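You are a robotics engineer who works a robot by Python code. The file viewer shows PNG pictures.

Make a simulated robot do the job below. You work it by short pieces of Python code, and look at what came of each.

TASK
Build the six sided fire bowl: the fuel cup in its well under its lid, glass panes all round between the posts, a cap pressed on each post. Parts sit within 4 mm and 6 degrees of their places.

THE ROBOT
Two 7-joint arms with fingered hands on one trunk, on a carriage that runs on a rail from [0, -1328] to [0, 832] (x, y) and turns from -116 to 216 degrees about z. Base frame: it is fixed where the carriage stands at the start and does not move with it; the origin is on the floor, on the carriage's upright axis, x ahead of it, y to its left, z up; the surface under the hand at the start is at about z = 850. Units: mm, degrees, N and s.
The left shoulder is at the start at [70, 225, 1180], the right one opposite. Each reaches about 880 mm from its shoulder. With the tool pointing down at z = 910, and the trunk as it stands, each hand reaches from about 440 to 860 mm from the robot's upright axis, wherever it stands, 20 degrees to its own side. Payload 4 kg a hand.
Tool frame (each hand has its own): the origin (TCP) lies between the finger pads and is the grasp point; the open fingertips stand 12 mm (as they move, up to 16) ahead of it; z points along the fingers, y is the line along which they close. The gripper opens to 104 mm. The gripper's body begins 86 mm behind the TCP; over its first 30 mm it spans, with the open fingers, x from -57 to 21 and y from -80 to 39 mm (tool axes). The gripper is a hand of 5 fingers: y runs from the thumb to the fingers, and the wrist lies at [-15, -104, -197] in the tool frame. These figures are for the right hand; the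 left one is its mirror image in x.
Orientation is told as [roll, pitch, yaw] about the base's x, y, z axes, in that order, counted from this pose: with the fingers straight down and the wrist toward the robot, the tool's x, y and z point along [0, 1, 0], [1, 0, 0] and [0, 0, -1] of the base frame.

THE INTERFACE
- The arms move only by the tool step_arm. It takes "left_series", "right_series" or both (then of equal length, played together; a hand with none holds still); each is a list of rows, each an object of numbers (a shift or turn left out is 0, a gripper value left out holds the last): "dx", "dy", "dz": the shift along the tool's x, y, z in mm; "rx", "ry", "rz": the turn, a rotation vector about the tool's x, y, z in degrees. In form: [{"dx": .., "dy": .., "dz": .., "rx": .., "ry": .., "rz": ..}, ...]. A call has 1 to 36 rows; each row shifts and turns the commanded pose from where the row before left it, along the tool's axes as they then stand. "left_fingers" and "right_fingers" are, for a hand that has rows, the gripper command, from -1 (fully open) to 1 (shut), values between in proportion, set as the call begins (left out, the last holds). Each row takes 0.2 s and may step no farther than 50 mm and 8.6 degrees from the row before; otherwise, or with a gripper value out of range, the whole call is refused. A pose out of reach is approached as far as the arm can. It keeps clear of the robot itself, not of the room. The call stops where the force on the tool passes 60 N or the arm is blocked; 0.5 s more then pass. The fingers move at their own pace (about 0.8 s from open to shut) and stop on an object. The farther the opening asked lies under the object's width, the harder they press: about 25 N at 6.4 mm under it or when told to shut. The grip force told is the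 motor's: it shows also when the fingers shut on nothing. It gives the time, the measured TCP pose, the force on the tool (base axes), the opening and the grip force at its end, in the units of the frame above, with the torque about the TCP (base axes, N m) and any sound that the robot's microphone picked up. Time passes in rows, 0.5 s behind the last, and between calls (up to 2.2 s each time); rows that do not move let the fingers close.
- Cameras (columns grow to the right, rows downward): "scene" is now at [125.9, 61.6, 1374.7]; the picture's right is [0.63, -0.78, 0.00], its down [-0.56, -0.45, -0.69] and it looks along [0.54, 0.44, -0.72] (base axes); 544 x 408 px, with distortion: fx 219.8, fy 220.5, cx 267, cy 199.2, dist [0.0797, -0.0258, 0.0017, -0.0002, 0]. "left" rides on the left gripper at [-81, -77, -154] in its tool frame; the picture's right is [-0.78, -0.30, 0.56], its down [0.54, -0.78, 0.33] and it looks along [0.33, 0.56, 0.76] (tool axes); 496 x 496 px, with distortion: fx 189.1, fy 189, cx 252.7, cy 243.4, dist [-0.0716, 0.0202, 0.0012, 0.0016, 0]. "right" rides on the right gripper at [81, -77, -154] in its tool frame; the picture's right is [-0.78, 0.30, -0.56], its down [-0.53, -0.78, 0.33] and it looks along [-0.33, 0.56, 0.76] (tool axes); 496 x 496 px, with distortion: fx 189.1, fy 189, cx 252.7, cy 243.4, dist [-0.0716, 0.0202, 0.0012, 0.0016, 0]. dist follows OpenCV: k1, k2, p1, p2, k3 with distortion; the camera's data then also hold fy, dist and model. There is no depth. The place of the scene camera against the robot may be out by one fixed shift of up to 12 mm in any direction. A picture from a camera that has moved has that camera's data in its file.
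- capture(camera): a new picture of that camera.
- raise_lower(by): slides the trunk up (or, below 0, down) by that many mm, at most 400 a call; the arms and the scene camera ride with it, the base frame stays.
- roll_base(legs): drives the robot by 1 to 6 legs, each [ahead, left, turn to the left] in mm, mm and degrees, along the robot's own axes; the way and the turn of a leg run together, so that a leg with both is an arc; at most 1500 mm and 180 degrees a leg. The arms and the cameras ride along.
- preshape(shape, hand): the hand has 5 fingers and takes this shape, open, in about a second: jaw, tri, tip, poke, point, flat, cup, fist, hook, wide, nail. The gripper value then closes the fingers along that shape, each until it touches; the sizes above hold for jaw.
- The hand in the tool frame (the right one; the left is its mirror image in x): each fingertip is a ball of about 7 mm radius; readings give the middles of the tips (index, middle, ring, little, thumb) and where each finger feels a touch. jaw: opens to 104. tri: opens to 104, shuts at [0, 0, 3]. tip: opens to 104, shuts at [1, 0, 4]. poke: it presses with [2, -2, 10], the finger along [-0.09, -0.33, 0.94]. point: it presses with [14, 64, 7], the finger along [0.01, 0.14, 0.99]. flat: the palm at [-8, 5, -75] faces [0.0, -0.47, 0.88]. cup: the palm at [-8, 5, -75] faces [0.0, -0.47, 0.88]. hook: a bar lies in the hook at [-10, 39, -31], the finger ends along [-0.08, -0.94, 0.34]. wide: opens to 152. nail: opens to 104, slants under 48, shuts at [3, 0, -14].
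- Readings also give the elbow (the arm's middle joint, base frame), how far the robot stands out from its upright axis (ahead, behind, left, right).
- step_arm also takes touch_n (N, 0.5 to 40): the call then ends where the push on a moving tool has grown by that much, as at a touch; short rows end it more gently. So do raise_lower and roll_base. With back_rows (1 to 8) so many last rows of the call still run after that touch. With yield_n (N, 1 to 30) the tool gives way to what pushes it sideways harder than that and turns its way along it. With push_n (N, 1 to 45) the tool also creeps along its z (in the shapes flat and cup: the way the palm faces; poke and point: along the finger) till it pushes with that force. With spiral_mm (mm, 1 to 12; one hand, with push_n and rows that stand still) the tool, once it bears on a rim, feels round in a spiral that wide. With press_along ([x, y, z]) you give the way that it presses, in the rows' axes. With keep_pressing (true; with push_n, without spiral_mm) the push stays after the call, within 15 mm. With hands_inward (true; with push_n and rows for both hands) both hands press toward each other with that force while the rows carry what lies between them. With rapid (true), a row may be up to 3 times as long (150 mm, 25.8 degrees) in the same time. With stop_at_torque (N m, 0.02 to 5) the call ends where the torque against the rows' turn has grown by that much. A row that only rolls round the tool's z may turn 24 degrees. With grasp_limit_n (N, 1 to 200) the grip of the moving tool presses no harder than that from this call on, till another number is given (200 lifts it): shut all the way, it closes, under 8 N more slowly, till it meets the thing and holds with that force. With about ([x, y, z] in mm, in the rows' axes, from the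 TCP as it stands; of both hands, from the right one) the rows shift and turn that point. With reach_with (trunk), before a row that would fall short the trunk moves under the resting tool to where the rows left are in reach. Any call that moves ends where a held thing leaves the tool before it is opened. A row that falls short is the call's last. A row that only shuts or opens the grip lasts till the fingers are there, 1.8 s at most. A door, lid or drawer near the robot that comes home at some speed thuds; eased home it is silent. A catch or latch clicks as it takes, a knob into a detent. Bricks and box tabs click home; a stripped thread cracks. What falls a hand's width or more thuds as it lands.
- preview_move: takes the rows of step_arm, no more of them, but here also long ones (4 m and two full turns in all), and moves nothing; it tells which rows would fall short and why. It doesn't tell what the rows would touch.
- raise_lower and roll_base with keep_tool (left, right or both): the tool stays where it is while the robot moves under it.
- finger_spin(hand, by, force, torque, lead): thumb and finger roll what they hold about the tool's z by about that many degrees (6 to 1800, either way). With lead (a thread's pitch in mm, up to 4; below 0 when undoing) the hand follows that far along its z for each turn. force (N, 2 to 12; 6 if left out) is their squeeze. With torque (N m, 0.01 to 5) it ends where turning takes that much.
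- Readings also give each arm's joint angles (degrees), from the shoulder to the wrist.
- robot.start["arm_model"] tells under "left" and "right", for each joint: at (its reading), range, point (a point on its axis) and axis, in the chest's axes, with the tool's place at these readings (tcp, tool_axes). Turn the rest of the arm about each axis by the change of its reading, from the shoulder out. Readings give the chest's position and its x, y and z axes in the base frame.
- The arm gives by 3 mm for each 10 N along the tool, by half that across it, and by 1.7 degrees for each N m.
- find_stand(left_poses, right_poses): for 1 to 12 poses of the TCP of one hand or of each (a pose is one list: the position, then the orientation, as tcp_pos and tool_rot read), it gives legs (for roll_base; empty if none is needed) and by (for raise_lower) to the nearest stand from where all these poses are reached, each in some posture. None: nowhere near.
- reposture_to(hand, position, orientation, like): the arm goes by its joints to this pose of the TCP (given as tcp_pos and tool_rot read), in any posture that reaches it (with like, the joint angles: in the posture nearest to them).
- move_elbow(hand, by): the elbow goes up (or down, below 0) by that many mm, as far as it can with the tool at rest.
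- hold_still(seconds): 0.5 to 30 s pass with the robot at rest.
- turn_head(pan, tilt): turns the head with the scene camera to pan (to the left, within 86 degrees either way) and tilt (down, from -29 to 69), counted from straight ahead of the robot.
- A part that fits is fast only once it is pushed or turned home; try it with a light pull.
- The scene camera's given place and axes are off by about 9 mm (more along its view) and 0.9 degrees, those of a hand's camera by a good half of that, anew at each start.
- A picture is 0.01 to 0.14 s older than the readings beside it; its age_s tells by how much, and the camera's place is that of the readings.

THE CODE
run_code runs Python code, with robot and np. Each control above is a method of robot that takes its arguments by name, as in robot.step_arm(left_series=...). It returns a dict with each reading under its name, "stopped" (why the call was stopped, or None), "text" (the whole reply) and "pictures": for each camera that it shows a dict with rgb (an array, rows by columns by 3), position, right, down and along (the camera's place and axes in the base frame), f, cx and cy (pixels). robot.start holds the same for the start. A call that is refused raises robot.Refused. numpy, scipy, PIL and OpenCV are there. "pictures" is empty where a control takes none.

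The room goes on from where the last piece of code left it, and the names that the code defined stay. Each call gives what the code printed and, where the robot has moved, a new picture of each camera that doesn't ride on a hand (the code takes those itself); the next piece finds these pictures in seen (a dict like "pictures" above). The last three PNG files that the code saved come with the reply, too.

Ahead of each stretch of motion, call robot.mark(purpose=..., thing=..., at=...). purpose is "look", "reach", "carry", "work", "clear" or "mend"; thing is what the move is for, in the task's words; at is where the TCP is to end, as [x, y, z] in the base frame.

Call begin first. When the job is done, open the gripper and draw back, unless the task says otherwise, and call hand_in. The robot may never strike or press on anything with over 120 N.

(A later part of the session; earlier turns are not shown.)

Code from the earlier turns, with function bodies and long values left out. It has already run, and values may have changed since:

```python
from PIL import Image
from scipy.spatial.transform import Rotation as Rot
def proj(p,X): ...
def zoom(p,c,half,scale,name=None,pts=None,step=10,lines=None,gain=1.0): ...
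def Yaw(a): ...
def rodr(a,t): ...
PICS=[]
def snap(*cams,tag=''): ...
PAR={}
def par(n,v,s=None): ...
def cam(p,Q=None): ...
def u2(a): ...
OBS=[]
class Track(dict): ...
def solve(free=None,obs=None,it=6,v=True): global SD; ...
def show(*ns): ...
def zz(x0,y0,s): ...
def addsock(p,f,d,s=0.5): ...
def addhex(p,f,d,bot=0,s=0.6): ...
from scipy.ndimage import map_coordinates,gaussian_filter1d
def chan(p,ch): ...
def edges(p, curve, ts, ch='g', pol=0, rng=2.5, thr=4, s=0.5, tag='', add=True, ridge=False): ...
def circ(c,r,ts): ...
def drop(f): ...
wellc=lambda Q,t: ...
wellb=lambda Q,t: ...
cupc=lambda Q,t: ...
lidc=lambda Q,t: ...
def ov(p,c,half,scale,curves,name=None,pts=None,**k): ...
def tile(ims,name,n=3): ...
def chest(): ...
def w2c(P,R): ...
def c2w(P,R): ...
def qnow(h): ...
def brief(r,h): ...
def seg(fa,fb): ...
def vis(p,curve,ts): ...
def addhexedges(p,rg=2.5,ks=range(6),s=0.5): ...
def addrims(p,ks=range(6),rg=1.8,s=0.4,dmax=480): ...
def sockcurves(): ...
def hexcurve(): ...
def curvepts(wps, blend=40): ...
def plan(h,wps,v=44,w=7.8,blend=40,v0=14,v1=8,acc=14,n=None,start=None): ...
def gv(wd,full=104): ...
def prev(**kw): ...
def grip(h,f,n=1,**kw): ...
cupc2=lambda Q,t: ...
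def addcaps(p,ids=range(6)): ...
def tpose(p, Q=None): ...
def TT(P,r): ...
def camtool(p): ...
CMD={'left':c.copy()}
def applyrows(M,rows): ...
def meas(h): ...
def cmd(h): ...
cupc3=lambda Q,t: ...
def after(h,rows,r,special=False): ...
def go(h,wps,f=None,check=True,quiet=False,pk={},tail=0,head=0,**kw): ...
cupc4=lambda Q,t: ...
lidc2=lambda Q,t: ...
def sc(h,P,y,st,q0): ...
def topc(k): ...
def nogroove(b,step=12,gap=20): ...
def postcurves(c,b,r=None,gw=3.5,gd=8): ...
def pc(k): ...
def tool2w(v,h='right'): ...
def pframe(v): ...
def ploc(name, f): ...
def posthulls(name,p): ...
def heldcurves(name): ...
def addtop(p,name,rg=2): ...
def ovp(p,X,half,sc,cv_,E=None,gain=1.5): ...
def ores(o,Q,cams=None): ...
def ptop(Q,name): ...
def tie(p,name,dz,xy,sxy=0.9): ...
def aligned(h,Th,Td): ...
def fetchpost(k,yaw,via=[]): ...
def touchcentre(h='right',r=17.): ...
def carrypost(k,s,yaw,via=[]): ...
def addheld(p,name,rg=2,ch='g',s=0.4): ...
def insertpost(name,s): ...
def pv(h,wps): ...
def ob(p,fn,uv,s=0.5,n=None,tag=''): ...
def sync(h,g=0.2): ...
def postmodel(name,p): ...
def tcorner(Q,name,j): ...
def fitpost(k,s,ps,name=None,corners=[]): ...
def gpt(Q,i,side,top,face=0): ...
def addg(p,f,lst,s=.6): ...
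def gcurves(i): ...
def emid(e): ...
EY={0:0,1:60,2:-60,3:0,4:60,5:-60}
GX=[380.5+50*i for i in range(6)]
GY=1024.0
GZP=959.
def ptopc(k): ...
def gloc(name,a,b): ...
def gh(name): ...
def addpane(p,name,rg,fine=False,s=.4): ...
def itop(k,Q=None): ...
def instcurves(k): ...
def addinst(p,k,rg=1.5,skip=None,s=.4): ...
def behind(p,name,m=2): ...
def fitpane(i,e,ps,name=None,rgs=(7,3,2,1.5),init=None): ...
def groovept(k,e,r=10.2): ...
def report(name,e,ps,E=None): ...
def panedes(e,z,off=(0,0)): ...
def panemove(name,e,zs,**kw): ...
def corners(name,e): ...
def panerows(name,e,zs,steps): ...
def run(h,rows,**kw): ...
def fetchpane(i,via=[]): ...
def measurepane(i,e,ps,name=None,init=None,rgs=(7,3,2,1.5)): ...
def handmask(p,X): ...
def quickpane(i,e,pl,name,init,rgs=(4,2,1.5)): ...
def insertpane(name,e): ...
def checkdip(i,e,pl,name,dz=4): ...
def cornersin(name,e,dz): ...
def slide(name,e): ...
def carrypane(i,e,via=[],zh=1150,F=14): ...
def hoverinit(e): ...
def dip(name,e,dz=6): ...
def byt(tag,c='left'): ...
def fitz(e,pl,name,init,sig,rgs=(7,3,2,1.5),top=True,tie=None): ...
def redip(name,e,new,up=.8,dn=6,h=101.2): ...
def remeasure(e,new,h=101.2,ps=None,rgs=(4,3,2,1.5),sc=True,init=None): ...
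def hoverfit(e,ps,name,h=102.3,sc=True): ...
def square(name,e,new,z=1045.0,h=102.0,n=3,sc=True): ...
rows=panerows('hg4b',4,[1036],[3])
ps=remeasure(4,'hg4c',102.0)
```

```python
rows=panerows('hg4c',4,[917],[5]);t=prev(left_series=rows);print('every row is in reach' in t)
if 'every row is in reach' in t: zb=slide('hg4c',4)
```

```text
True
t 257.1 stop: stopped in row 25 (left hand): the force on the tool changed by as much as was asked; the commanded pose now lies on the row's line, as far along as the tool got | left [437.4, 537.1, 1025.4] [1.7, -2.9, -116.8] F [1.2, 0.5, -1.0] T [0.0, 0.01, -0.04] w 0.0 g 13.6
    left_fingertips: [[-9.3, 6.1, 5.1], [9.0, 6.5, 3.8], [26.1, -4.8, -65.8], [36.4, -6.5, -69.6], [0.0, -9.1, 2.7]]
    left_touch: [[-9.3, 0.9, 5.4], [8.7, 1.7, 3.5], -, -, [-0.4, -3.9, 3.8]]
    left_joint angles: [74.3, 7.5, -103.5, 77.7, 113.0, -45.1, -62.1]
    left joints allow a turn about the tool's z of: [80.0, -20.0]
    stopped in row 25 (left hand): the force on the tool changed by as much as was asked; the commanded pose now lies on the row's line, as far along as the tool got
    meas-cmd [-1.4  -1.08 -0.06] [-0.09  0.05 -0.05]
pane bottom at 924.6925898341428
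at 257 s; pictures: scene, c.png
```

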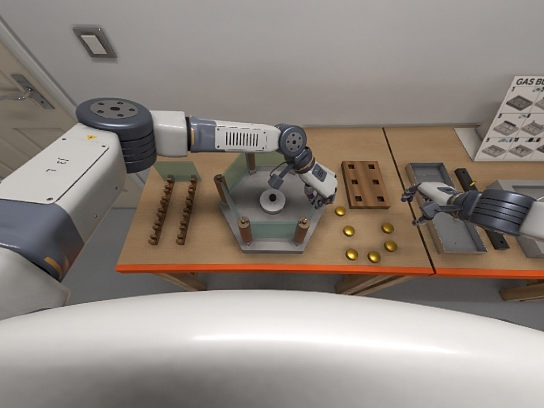

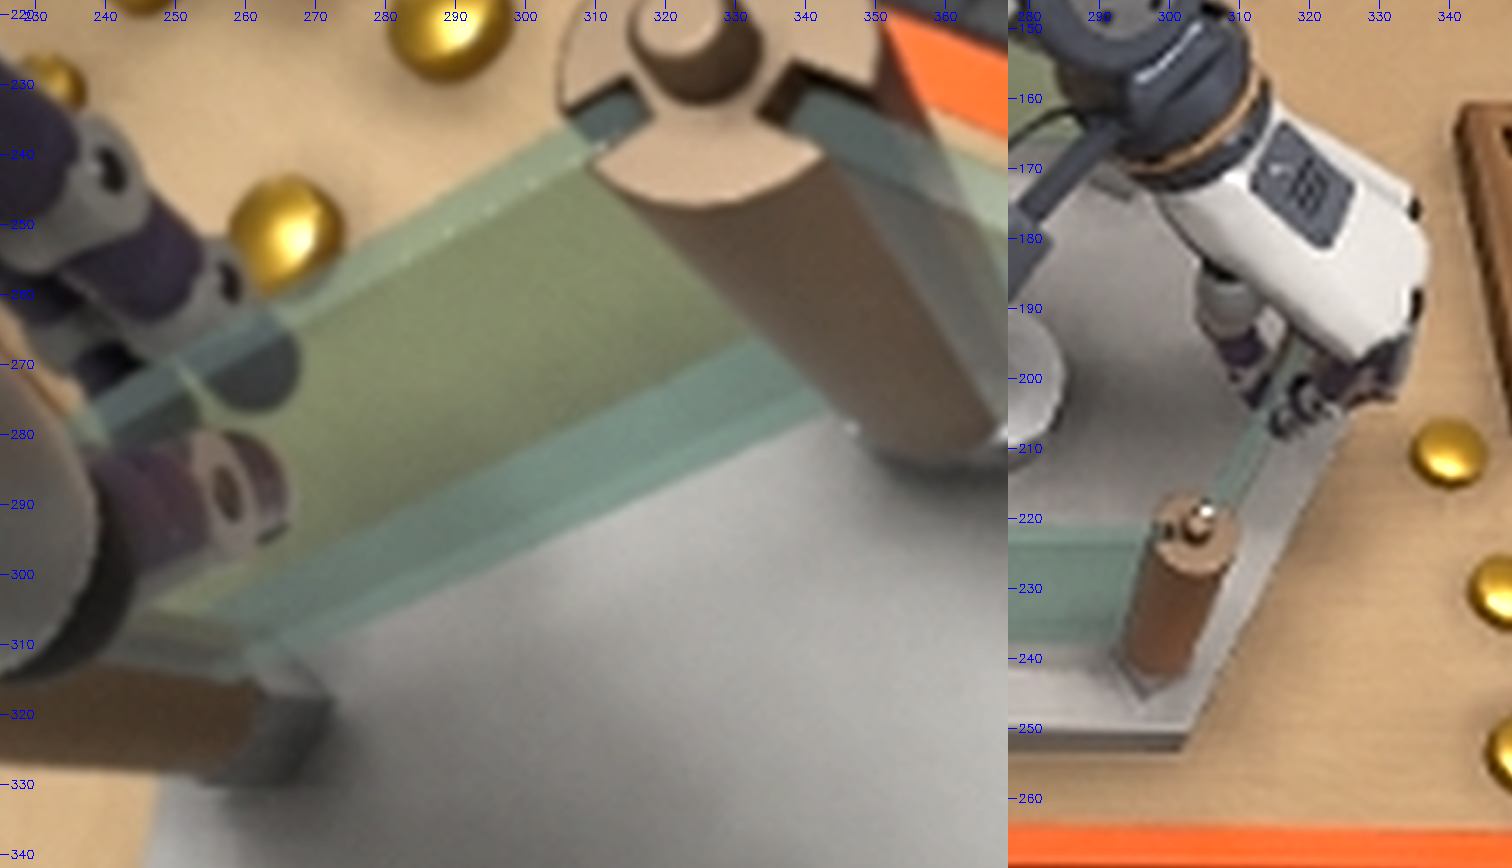

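```python
P,R=cmd('left');m=emid(5);Rt=rodr(u2(EY[5]+90),np.radians(-3))@Yaw(EY[5])
ok=pv('left',[([P[0],P[1],1110],-117),([540,780,1120],-55),([GX[5],GY,1090],0),([GX[5],GY,GZP],0),([GX[5],GY,1185],0),([m[0],m[1],1185],Rt),([m[0],m[1],1026],Rt)])
if ok: p=fetchpane(5,via=[([540,780,1120],-55)])
```

```text
every row is in reach
t 264.1 stop: None | left [628.8, 1021.2, 958.3] [-0.1, 0.3, 0.1] F [-0.9, 1.2, -0.5] T [-0.02, 0.01, 0.03] w 25.8 g 0.0
    left_fingertips: [[-9.3, 19.2, 3.6], [8.6, 20.3, 3.8], [23.4, -6.9, -55.6], [36.1, -7.7, -61.5], [-0.1, -21.0, 2.7]]
    left_joint angles: [78.0, 49.6, -119.3, 77.4, 44.3, -25.0, 68.4]
    left joints allow a turn about the tool's z of: [10.0, -120.0]
    meas-cmd [-1.7  -2.8  -0.69] [-0.1  0.3  0.1]
at 264 s; pictures: scene, b.png
```

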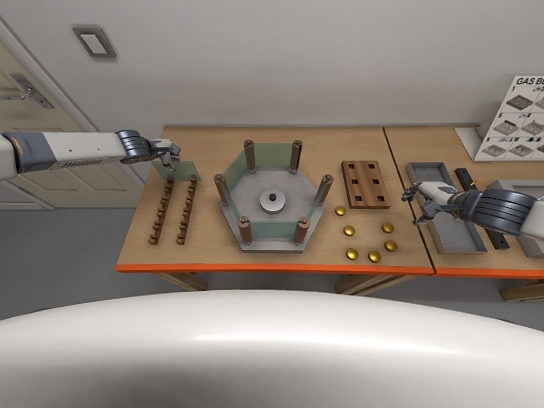

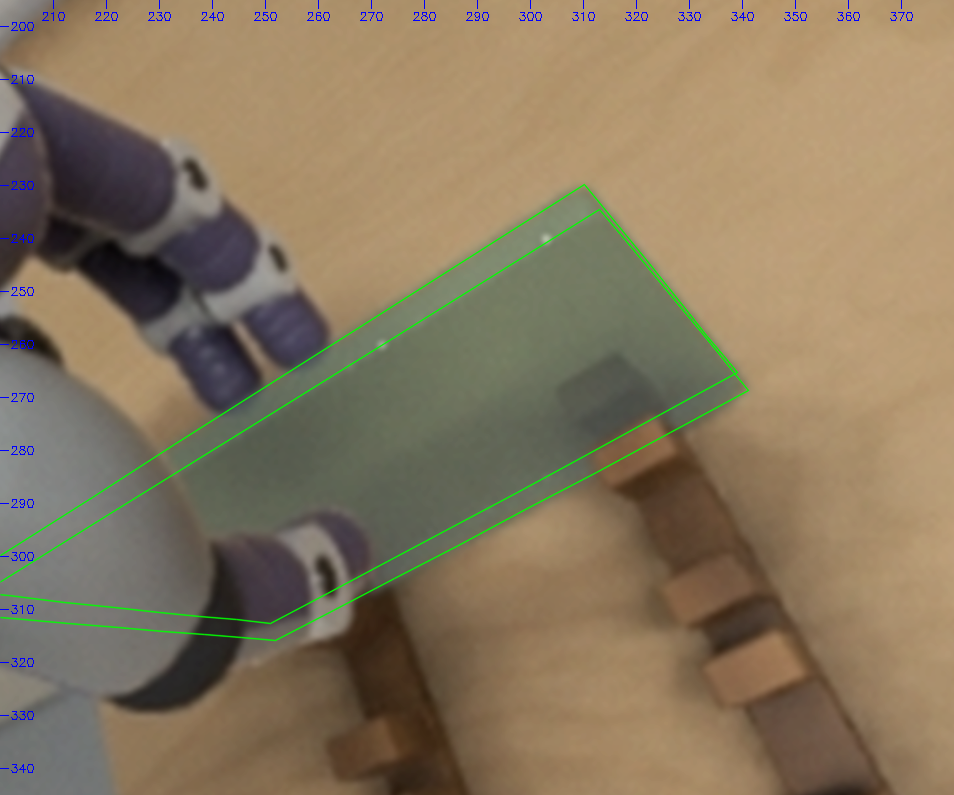

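```python
ps=carrypane(5,5)
hoverfit(5,ps,'hg5')
```

```text
t 265.9 stop: None | left [628.8, 1021.6, 958.1] [-0.1, 0.3, 0.1] F [0.6, -0.4, -0.5] T [0.02, 0.03, -0.03] w 1.4 g 14.0
    left_mean force: [0.08, -0.14, 0.1]
    left_fingertips: [[-8.9, 8.0, 3.4], [8.7, 8.3, 3.9], [24.0, -7.5, -61.2], [36.1, -7.9, -66.8], [0.5, -7.6, 3.4]]
    left_touch: [[-9.6, 2.3, 4.3], [9.4, 2.7, 3.2], -, -, [-0.4, -3.1, 2.7]]
    left_joint angles: [77.9, 49.6, -119.3, 77.4, 44.2, -25.0, 68.4]
    left joints allow a turn about the tool's z of: [10.0, -120.0]
t 270.6 stop: None | left [583.3, 540.2, 1150.9] [0.0, -3.2, -60.0] F [-0.8, 0.6, -2.7] T [-0.03, -0.01, -0.01] w 1.0 g 14.0
    left_fingertips: [[-8.4, 7.3, 4.6], [8.7, 8.3, 3.9], [24.3, -3.3, -65.6], [36.6, -5.6, -69.9], [0.5, -7.6, 3.4]]
    left_touch: [[-7.9, 2.7, 4.5], [8.9, 3.8, 2.6], -, -, [0.0, -3.1, 2.8]]
    left_joint angles: [92.9, 8.7, -107.6, 79.0, 85.2, -34.5, 16.5]
    left joints allow a turn about the tool's z of: [70.0, -110.0]
    meas-cmd [1.04 1.02 0.9 ] [-0.17 -0.1  -0.  ]
rms 0.6 n 243
hg5 [ 585.04  541.08 1048.94   -0.13   -0.07  -60.09] +- [0.37 0.28 0.47 0.16 0.17 0.15]
gdim [146.24 116.79   5.06] +- None
ptz [125.04] +- None
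ip4 [ 0.4  -0.48  0.  ] +- [0.31 0.29 2.  ]
ip5 [-0.   -0.43  0.  ] +- [0.36 0.33 2.  ]
corner -1 post 4 normal 0.36 along 2.41 up 6.50
corner 1 post 5 normal 0.76 along 4.44 up 6.48
[array([-0.28,  0.67, -0.26,  0.06,  0.03,  0.02]), array([ 0.36, -0.43, -0.41, -0.03, -0.03, -0.07])]
corners [0.36 3.23 6.5  0.76 3.62 6.48]
in hand: bottom mid [  1.95  -5.58 101.8 ] plane y at z=3.5: -0.3381145508556136
pinch y -0.3381145508556136 fingers 0.10000000000000053
at 271 s; pictures: scene, a.png, b.png
```

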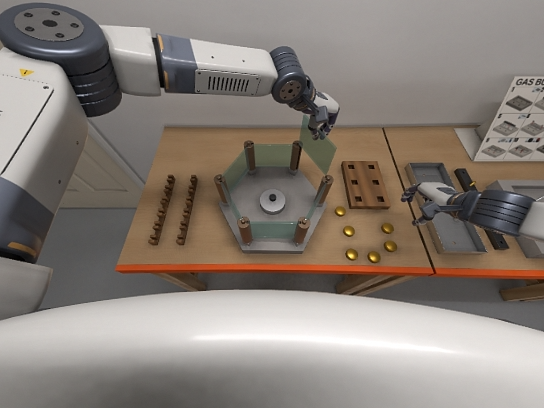

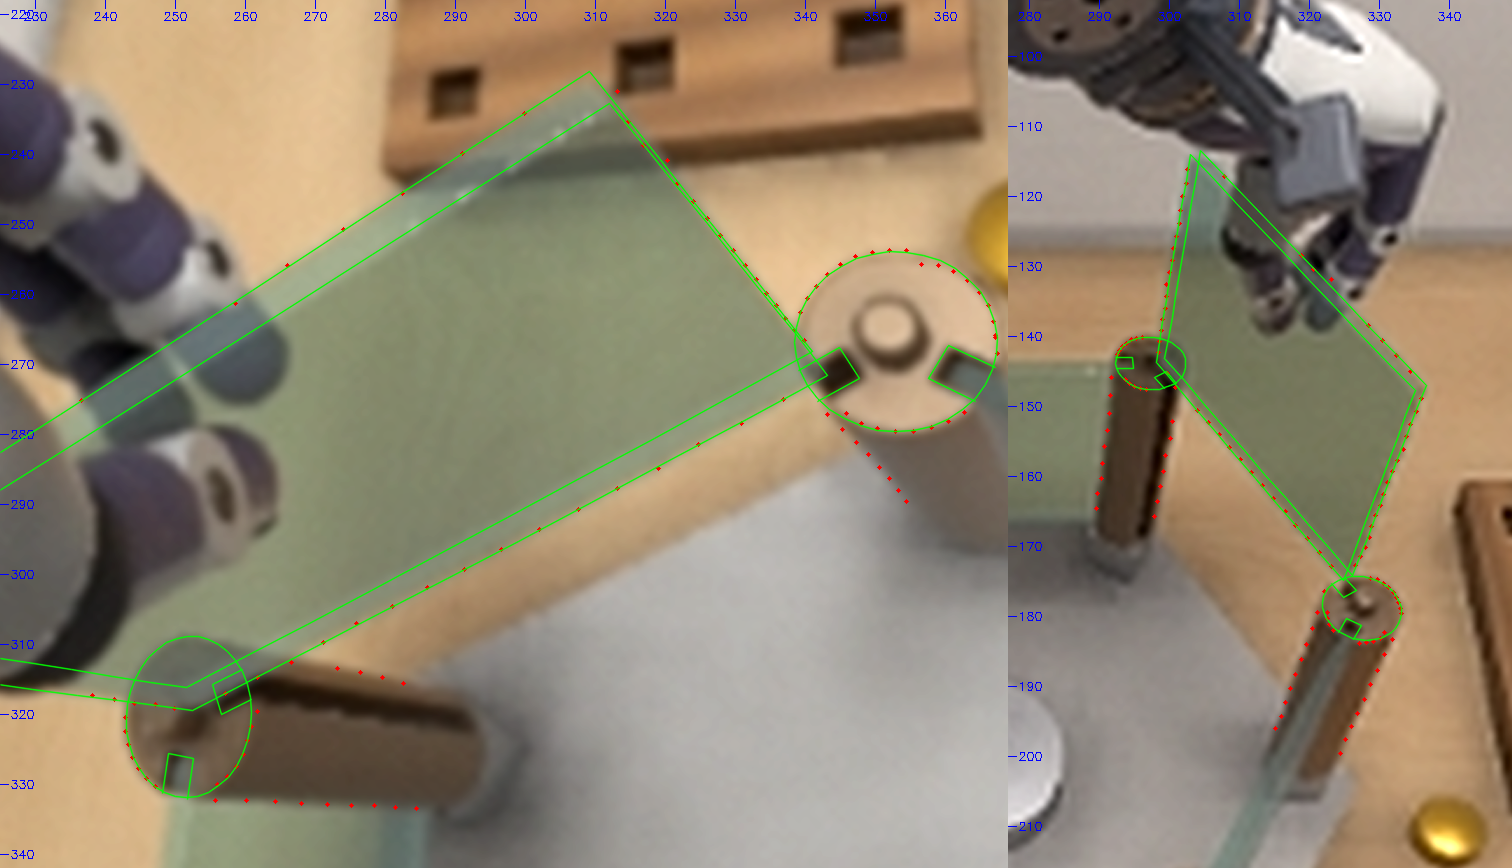

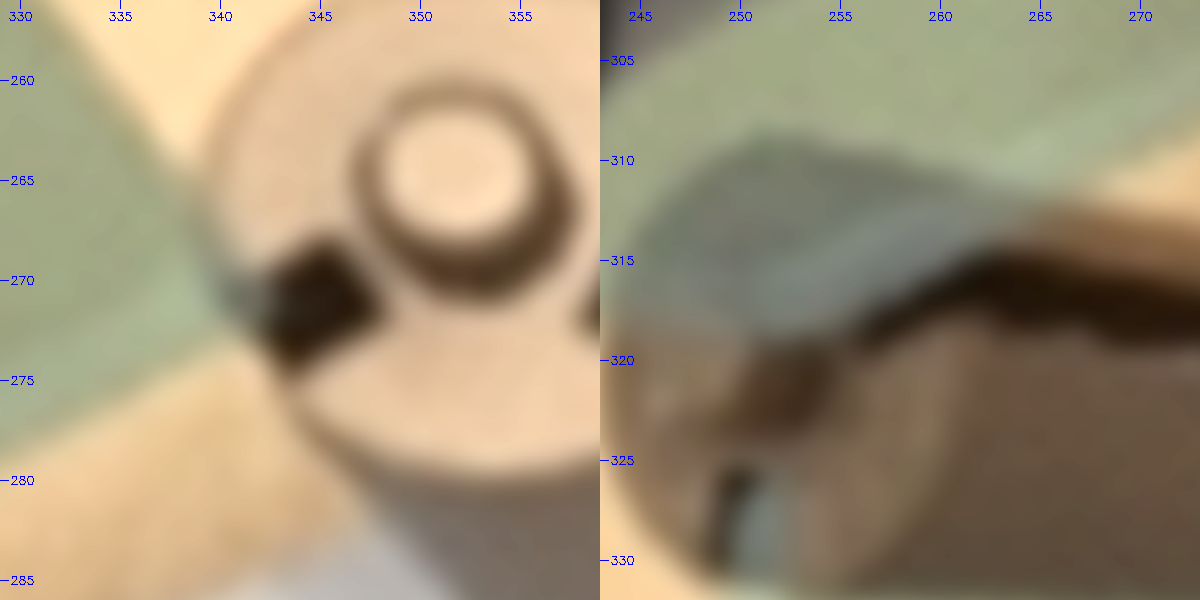

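```python
rows=panerows('hg5',5,[1048,1045,1036],[5,3,3]);
r=run('left',rows,touch_n=4)
ps=remeasure(5,'hg5c',102.0);cornersin('hg5c',5,6)
```

```text
t 272.1 stop: None | left [580.0, 537.6, 1137.5] [0.0, -3.2, -60.0] F [0.5, 0.7, -3.6] T [0.01, -0.01, -0.02] w 1.0 g 13.8
    left_fingertips: [[-8.4, 7.3, 4.6], [8.7, 8.3, 3.9], [24.3, -3.3, -65.6], [36.6, -5.6, -69.9], [0.5, -7.6, 3.4]]
    left_touch: [[-7.5, 2.7, 3.9], [8.5, 2.3, 3.2], -, -, [-0.1, -3.0, 2.6]]
    left_joint angles: [92.3, 8.0, -109.4, 79.0, 83.8, -32.7, 18.3]
    left joints allow a turn about the tool's z of: [0.0, -110.0]
    meas-cmd [ 0.66 -0.33  0.26] [-0.27 -0.15 -0.16]
rms 0.77 n 233
hg5c [ 580.63  539.55 1035.57    0.16    0.32  -60.06] +- [0.37 0.28 0.48 0.17 0.19 0.16]
gdim [146.24 116.79   5.06] +- None
ptz [125.04] +- None
ip4 [ 0.31 -0.33  0.  ] +- [0.31 0.28 2.  ]
ip5 [ 0.12 -0.14  0.  ] +- [0.37 0.33 2.  ]
corner -1 post 4 normal -0.30 along -2.17 up -6.63
corner 1 post 5 normal 0.02 along -0.39 up -7.13
[array([-0.  ,  0.34, -0.01,  0.04, -0.03,  0.04]), array([ 0.39, -0.24, -0.31, -0.05, -0.01, -0.06])]
corners [-0.3  -1.35 -6.63  0.02 -1.21 -7.13]
in hand: bottom mid [  1.52  -7.06 101.69] plane y at z=3.5: -1.0604306372870207
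in grooves: True [-0.3  -1.35 -6.63  0.02 -1.21 -7.13]
at 272 s; pictures: scene, a.png, b.png
```

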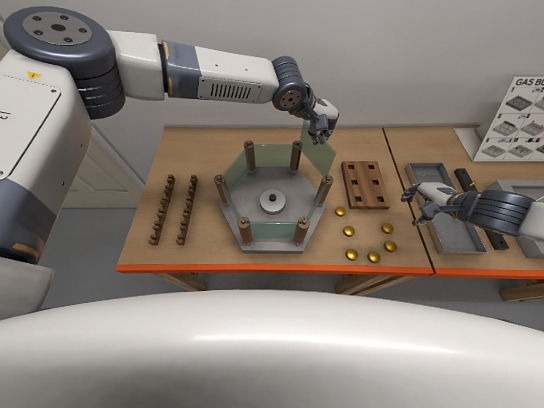

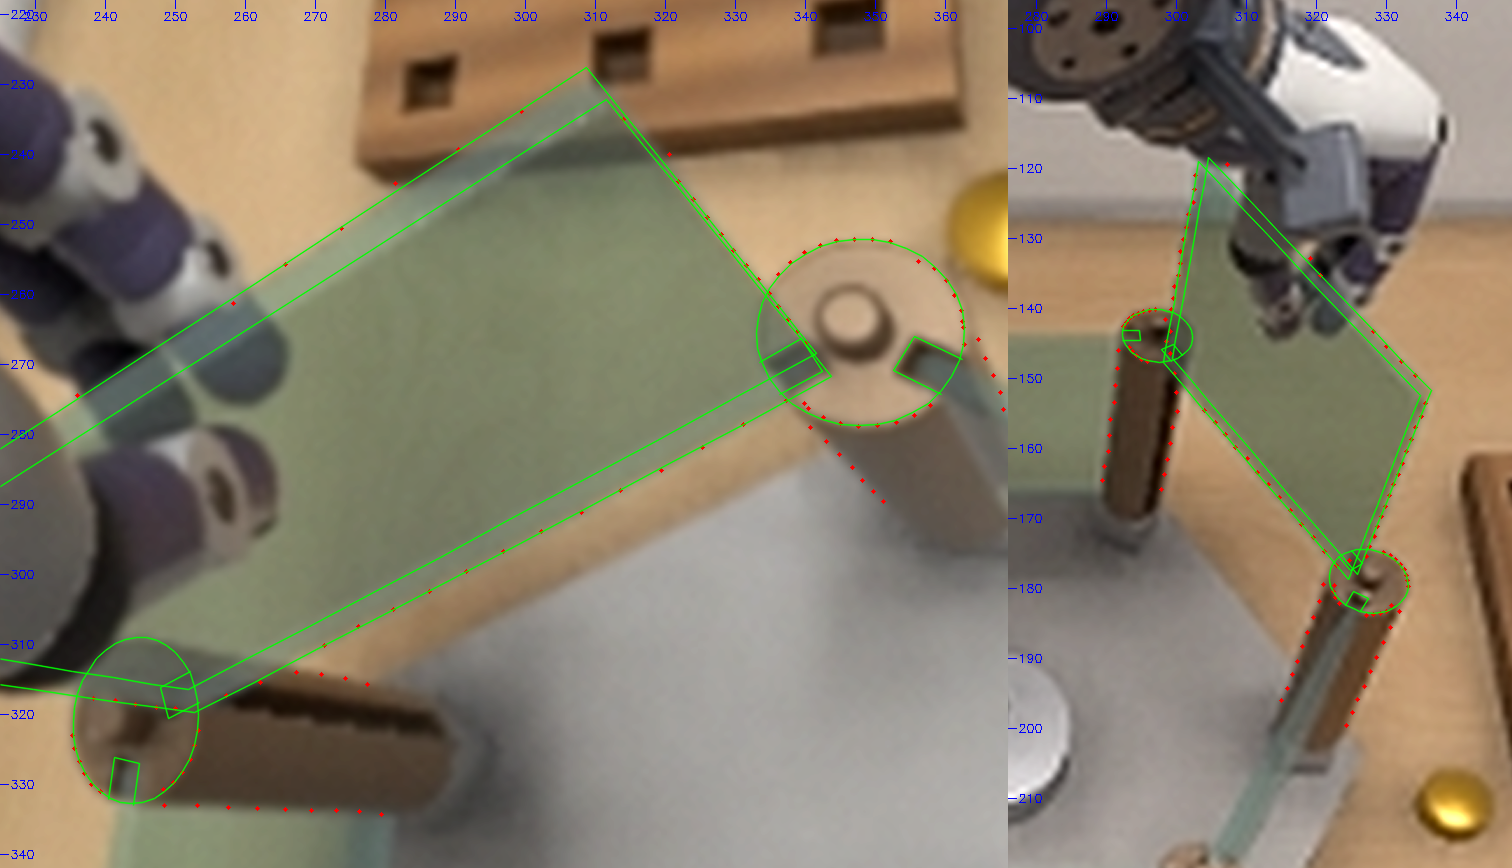

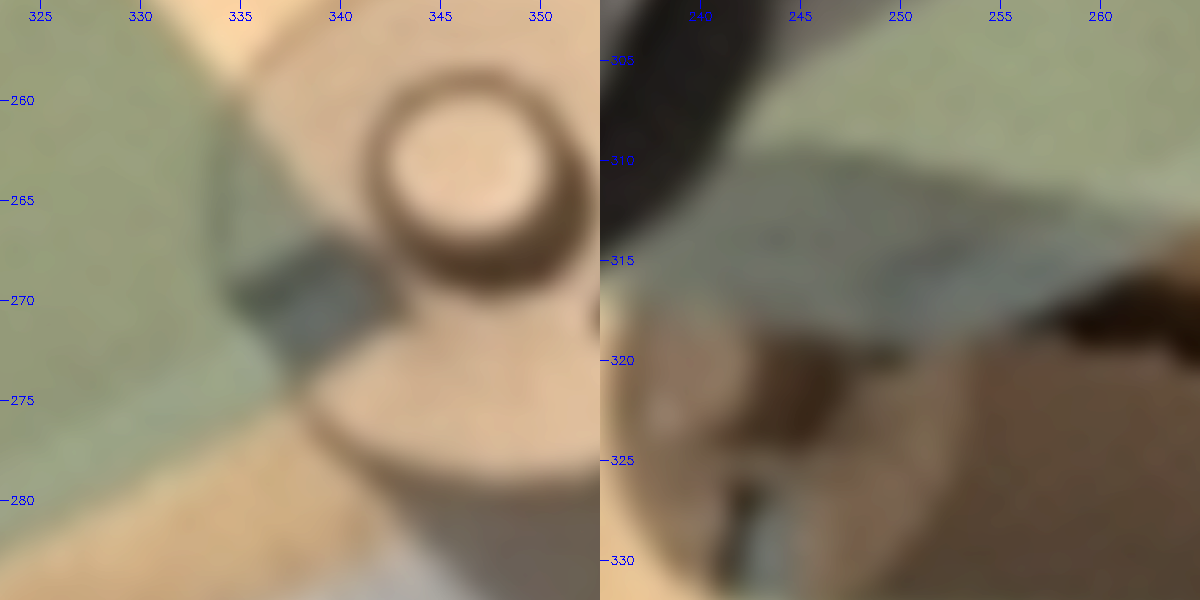

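```python
rows=panerows('hg5c',5,[917],[5]);t=prev(left_series=rows);print(t[:300])
if 'every row is in reach' in t: zb=slide('hg5c',5)
```

```text
every row is in reach
left fingertips at the last pose, as now bent (base frame): [[576.0, 528.0, 1016.0], [591.0, 537.0, 1016.0], [597.0, 558.0, 1084.0], [606.0, 566.0, 1089.0], [575.0, 546.0, 1016.0]]
t 277.6 stop: stopped in row 24 (left hand): the force on the tool changed by as much as was asked; the commanded pose now lies on the row's line, as far along as the tool got | left [579.2, 539.0, 1025.0] [-0.1, -3.2, -60.0] F [-0.6, 0.7, -0.9] T [-0.02, 0.0, 0.02] w 1.1 g 13.8
    left_fingertips: [[-8.4, 7.3, 4.6], [8.7, 8.3, 3.9], [24.3, -3.3, -65.6], [36.6, -5.6, -69.9], [1.4, -8.5, 2.8]]
    left_touch: [[-7.8, 2.6, 4.5], [8.9, 2.9, 3.8], -, -, [0.5, -2.8, 2.9]]
    left_joint angles: [80.9, 4.3, -114.0, 69.5, 77.4, -24.3, 17.3]
    left joints allow a turn about the tool's z of: [0.0, 0.0]
    stopped in row 24 (left hand): the force on the tool changed by as much as was asked; the commanded pose now lies on the row's line, as far along as the tool got
    meas-cmd [-0.65  0.17  0.03] [-0.16  0.25 -0.29]
pane bottom at 923.3034937907698
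at 278 s; pictures: scene, c.png
```

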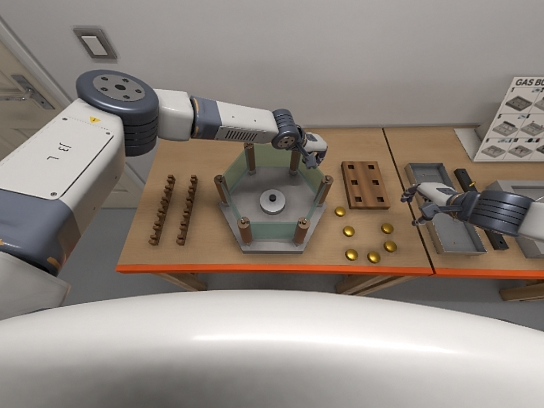

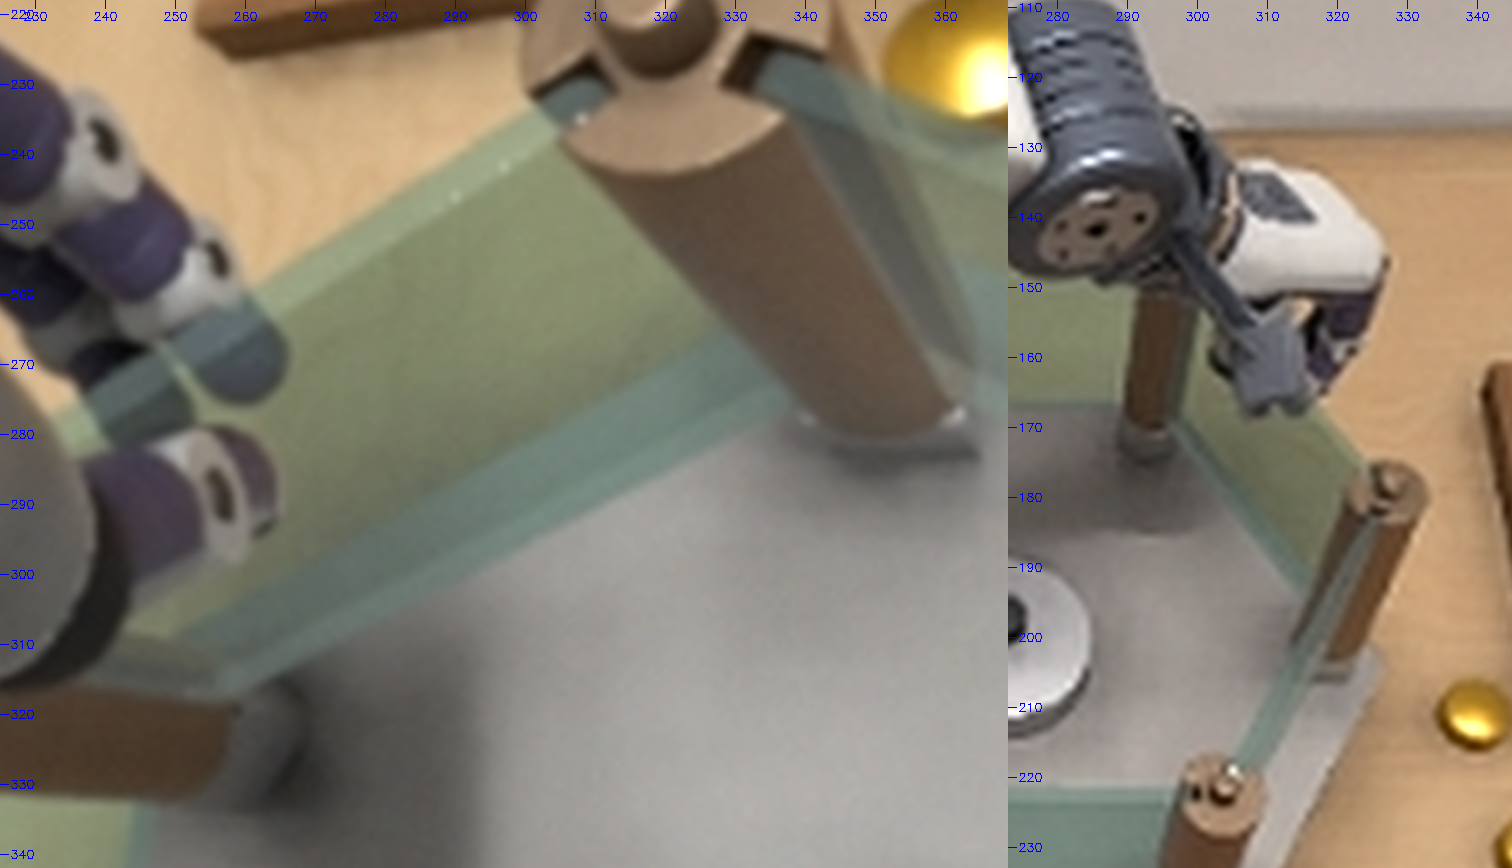

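```python
pr,pl_,psn=snap('right','left','scene',tag='caps0')
caps=[PAR['cap%d'%i] for i in range(6)];print(caps)
L=[]
for p in PICS:
    c=cam(p)
    for i,x in enumerate(caps):
        x=np.array([x[0],x[1],858.6]);v=x-c['position'];d=np.linalg.norm(v)
        if v@c['along']<.5*d:continue
        u=proj(c,x)
        if 20<u[0]<p['rgb'].shape[1]-20 and 20<u[1]<p['rgb'].shape[0]-20: L.append((d,np.degrees(np.arcsin(-v[2]/d)),p['id'],i,u))
L.sort(key=lambda a:a[0]);print([(round(a[0]),round(a[1]),a[2],a[3]) for a in L[:40]])
L2=sorted([a for a in L if a[0]<480],key=lambda a:a[1]);print([(round(a[0]),round(a[1]),a[2],a[3]) for a in L2[:30]])
sel=L[:6]+L2[:6]
ims=[zoom(PICS[a[2]],a[4],20,9,gain=1.2) for a in sel];s=min(i.shape[0] for i in ims);ims=[i[:s,:s] for i in ims]
Image.fromarray(np.vstack([np.hstack(ims[j:j+4]) for j in(0,4,8)])).save('a.png')
Image.fromarray(np.asarray(pr['rgb'])).resize((992,992),Image.LANCZOS).save('b.png')
```

```text
[array([366.95, 266.77, 857.37]), array([329.65, 329.21, 857.47]), array([431.23, 259.  , 857.59]), array([336.54, 399.78, 857.29]), array([418.99, 394.09, 856.83]), array([496.65, 411.85, 857.04])]
[(295, 73, 59, 5), (296, 73, 66, 5), (299, 72, 43, 5), (302, 70, 37, 5), (303, 70, 36, 5), (314, 85, 70, 1), (314, 85, 77, 1), (314, 85, 158, 1), (316, 81, 70, 3), (316, 81, 77, 3), (316, 81, 158, 3), (323, 61, 66, 4), (325, 74, 70, 0), (325, 74, 70, 4), (325, 74, 77, 4), (325, 74, 158, 4), (326, 74, 77, 0), (326, 74, 158, 0), (326, 60, 59, 4), (337, 57, 66, 2), (339, 67, 70, 2), (339, 67, 158, 2), (339, 57, 43, 2), (339, 67, 77, 2), (340, 83, 34, 5), (353, 62, 156, 5), (353, 62, 159, 5), (355, 62, 70, 5), (355, 62, 158, 5), (355, 62, 77, 5), (358, 70, 34, 4), (364, 59, 156, 4), (364, 59, 159, 4), (365, 51, 51, 5), (366, 51, 66, 0), (370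, 50, 59, 2), (371, 49, 59, 3), (376, 49, 66, 1), (380, 49, 37, 2), (380, 49, 36, 2)]
[(450, 39, 51, 2), (420, 43, 51, 4), (454, 43, 148, 1), (450, 44, 156, 0), (450, 44, 159, 0), (408, 44, 36, 0), (407, 44, 37, 0), (445, 45, 156, 2), (445, 45, 159, 2), (395, 45, 59, 0), (392, 46, 59, 1), (380, 49, 36, 2), (380, 49, 37, 2), (376, 49, 66, 1), (472, 49, 67, 4), (453, 49, 63, 3), (371, 49, 59, 3), (370, 50, 59, 2), (405, 50, 148, 3), (461, 50, 60, 3), (404, 50, 148, 4), (461, 50, 67, 3), (404, 50, 148, 5), (408, 51, 138, 5), (366, 51, 66, 0), (365, 51, 51, 5), (444, 53, 52, 5), (424, 54, 63, 4), (433, 55, 60, 4), (339, 57, 43, 2)]
at 278 s; pictures: a.png, b.png
```

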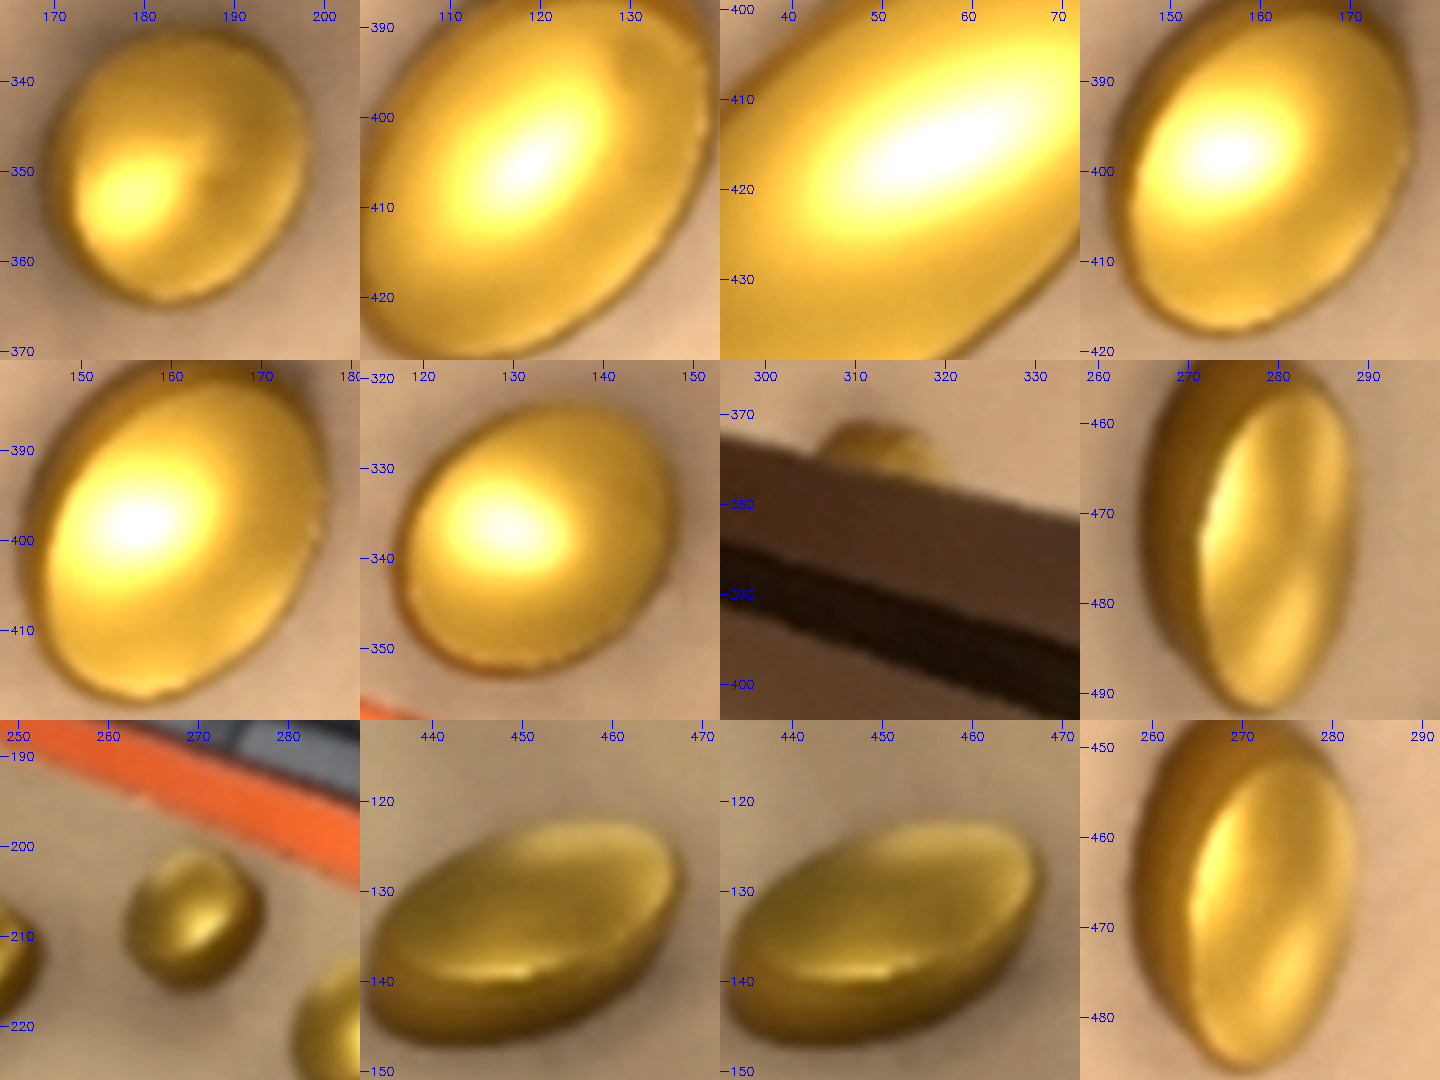

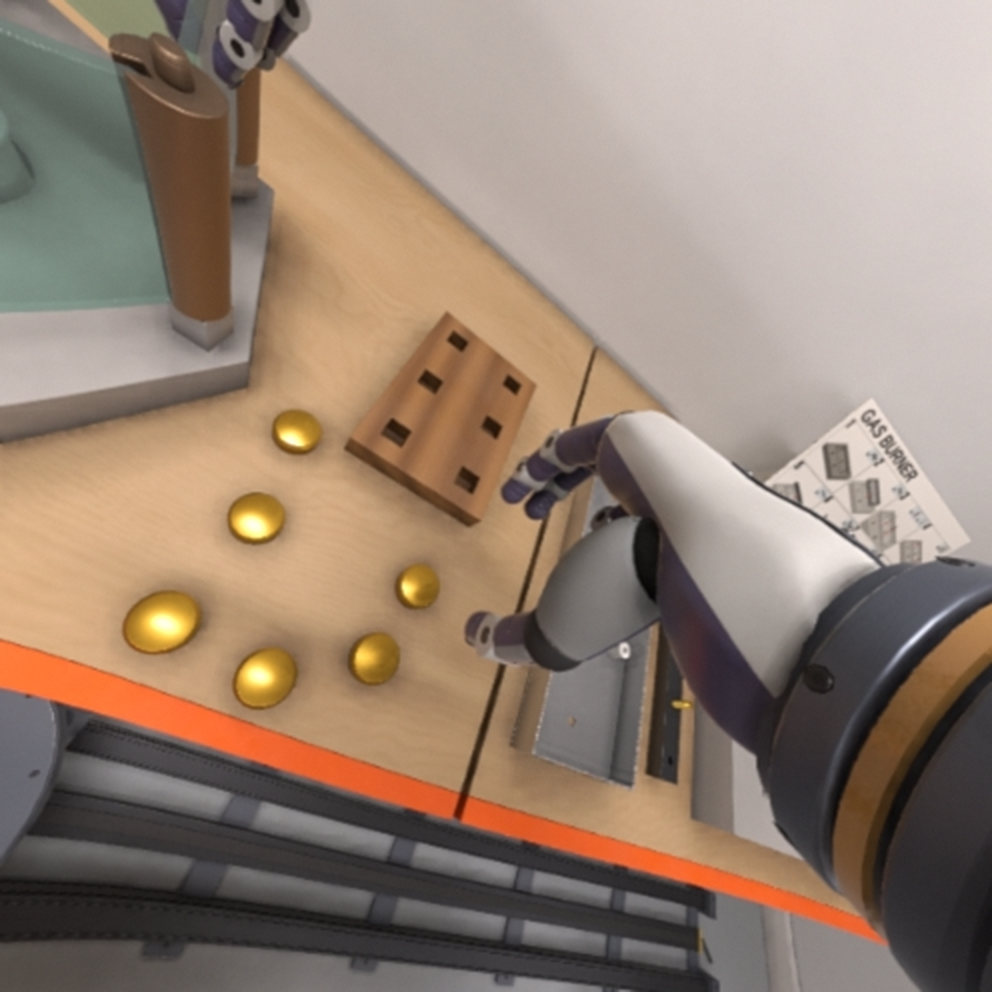

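```python
def capmodel(v,d,ring,ang):
    # v: bottom centre (+ optional tilt rx,ry) ; d: r,h,chamfer
    r,h=d[0],d[1];ch=CCH
    rr=np.array([r-ch,r,r,r-ch])[ring];zz=np.array([0,ch,h-ch,h])[ring]
    X=np.stack([rr*np.cos(ang),rr*np.sin(ang),zz],1)
    if len(v)>3:X=X@Rot.from_rotvec(np.radians([v[3],v[4],0])).as_matrix().T
    return X+v[:3]
CCH=.8
def addcap(p,name,rg=2,s=.35,skip=None,N=28,thr=5):
    c=cam(p);ring=np.repeat(np.arange(4),180);ang=np.tile(np.radians(np.arange(180)*2.),4)
    X=capmodel(PAR[name],PAR['capd'],ring,ang);U=proj(c,X);cen=U.mean(0);C=np.cov((U-cen).T);w,V=np.linalg.eigh(C)
    I=np.asarray(p['rgb']).astype(float);B=I[...,2];d=np.arange(-rg-2,rg+2.01,.1);K=[];uv=[];nn=[]
    for th in np.arange(N)*2*np.pi/N:
        n=V@(np.array([np.cos(th),np.sin(th)])/np.sqrt(w));n/=np.linalg.norm(n);t=np.array([-n[1],n[0]]);j=np.argmax(U@n);a=U[j]
        if not(5<a[0]<I.shape[1]-6 and 5<a[1]<I.shape[0]-6):continue
        if skip is not None and skip(X[j],a):continue
        col=np.stack([np.mean([map_coordinates(I[...,k],[a[1]+d*n[1]+e*t[1],a[0]+d*n[0]+e*t[0]],order=1) for e in(-.6,0,.6)],0) for k in range(3)],1)
        g=gaussian_filter1d(col[:,2],6,order=1)*10;i=20+np.argmax(g[20:-20])
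        if g[i]<thr or i in(20,len(d)-21):continue
        ci=col[i-20:i-12].mean(0)
        if ci[2]>.42*ci[0]+5:continue
        K.append(j);uv.append(a+d[i]*n);nn.append(n)
    if K:
        K=np.array(K);ob(p,lambda Q,r_=ring[K],a_=ang[K]:capmodel(Q[name],Q['capd'],r_,a_),uv,s,nn,name)
    return np.array(uv).reshape(-1,2)
def capcurves(name,Q=None):
    a=np.radians(np.arange(0,361,6.));return [capmodel(PAR[name],PAR['capd'],np.full(len(a),k),a) for k in(1,2)]
par('capd',[19,13],[3,4])
for i in range(6):par('c%d'%i,[*PAR['cap%d'%i][:2],850.5],[4,4,.7])
views=[(158,range(6)),(159,(0,2,4,5)),(59,(0,1,2,3,4,5)),(66,(0,1,2,4,5)),(36,(0,2,5)),(160,range(6))]
print([(i,PICS[i]['cam'],PICS[i]['tag']) for i,_ in views])
for rg in(4,2.5,1.5):
    n0=len(OBS);E={}
    for pid,ids in views:
        for i in ids:E[pid,i]=addcap(PICS[pid],'c%d'%i,rg if PICS[pid]['cam']!='scene' else min(rg,2))
    solve(free=['capd']+['c%d'%i for i in range(6)]+['n%d'%v[0] for v in views],obs=OBS[n0:]);del OBS[n0:]
show('capd',*['c%d'%i for i in range(6)])
sel=[(158,0),(158,1),(158,3),(158,5),(159,0),(159,5),(59,0),(59,3),(66,0),(36,0),(36,2),(160,4)]
ims=[zoom(PICS[a],proj(cam(PICS[a]),PAR['c%d'%i]+[0,0,6]),22,8,gain=1.2,pts=E[a,i],lines=[proj(cam(PICS[a]),x) for x in capcurves('c%d'%i)]) for a,i in sel]
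Image.fromarray(np.vstack([np.hstack(ims[j:j+4]) for j in(0,4,8)])).save('a.png')
```

```text
[(158, 'right', 'caps0'), (159, 'left', 'caps0'), (59, 'right', 'preA'), (66, 'right', 'preD'), (36, 'right', 'preB'), (160, 'scene', 'caps0')]
rms 1.01 n 781
rms 0.9 n 785
rms 0.51 n 775
capd [18.73 12.99] +- [0.04 0.18]
c0 [368.47 266.99 849.89] +- [0.49 0.53 0.33]
c1 [330.8  329.59 850.05] +- [0.49 0.5  0.34]
c2 [432.85 259.48 850.24] +- [0.48 0.52 0.34]
c3 [337.79 399.81 849.94] +- [0.48 0.47 0.34]
c4 [420.32 394.03 850.13] +- [0.45 0.45 0.31]
c5 [497.86 411.25 850.24] +- [0.44 0.44 0.34]
at 278 s; pictures: a.png
```

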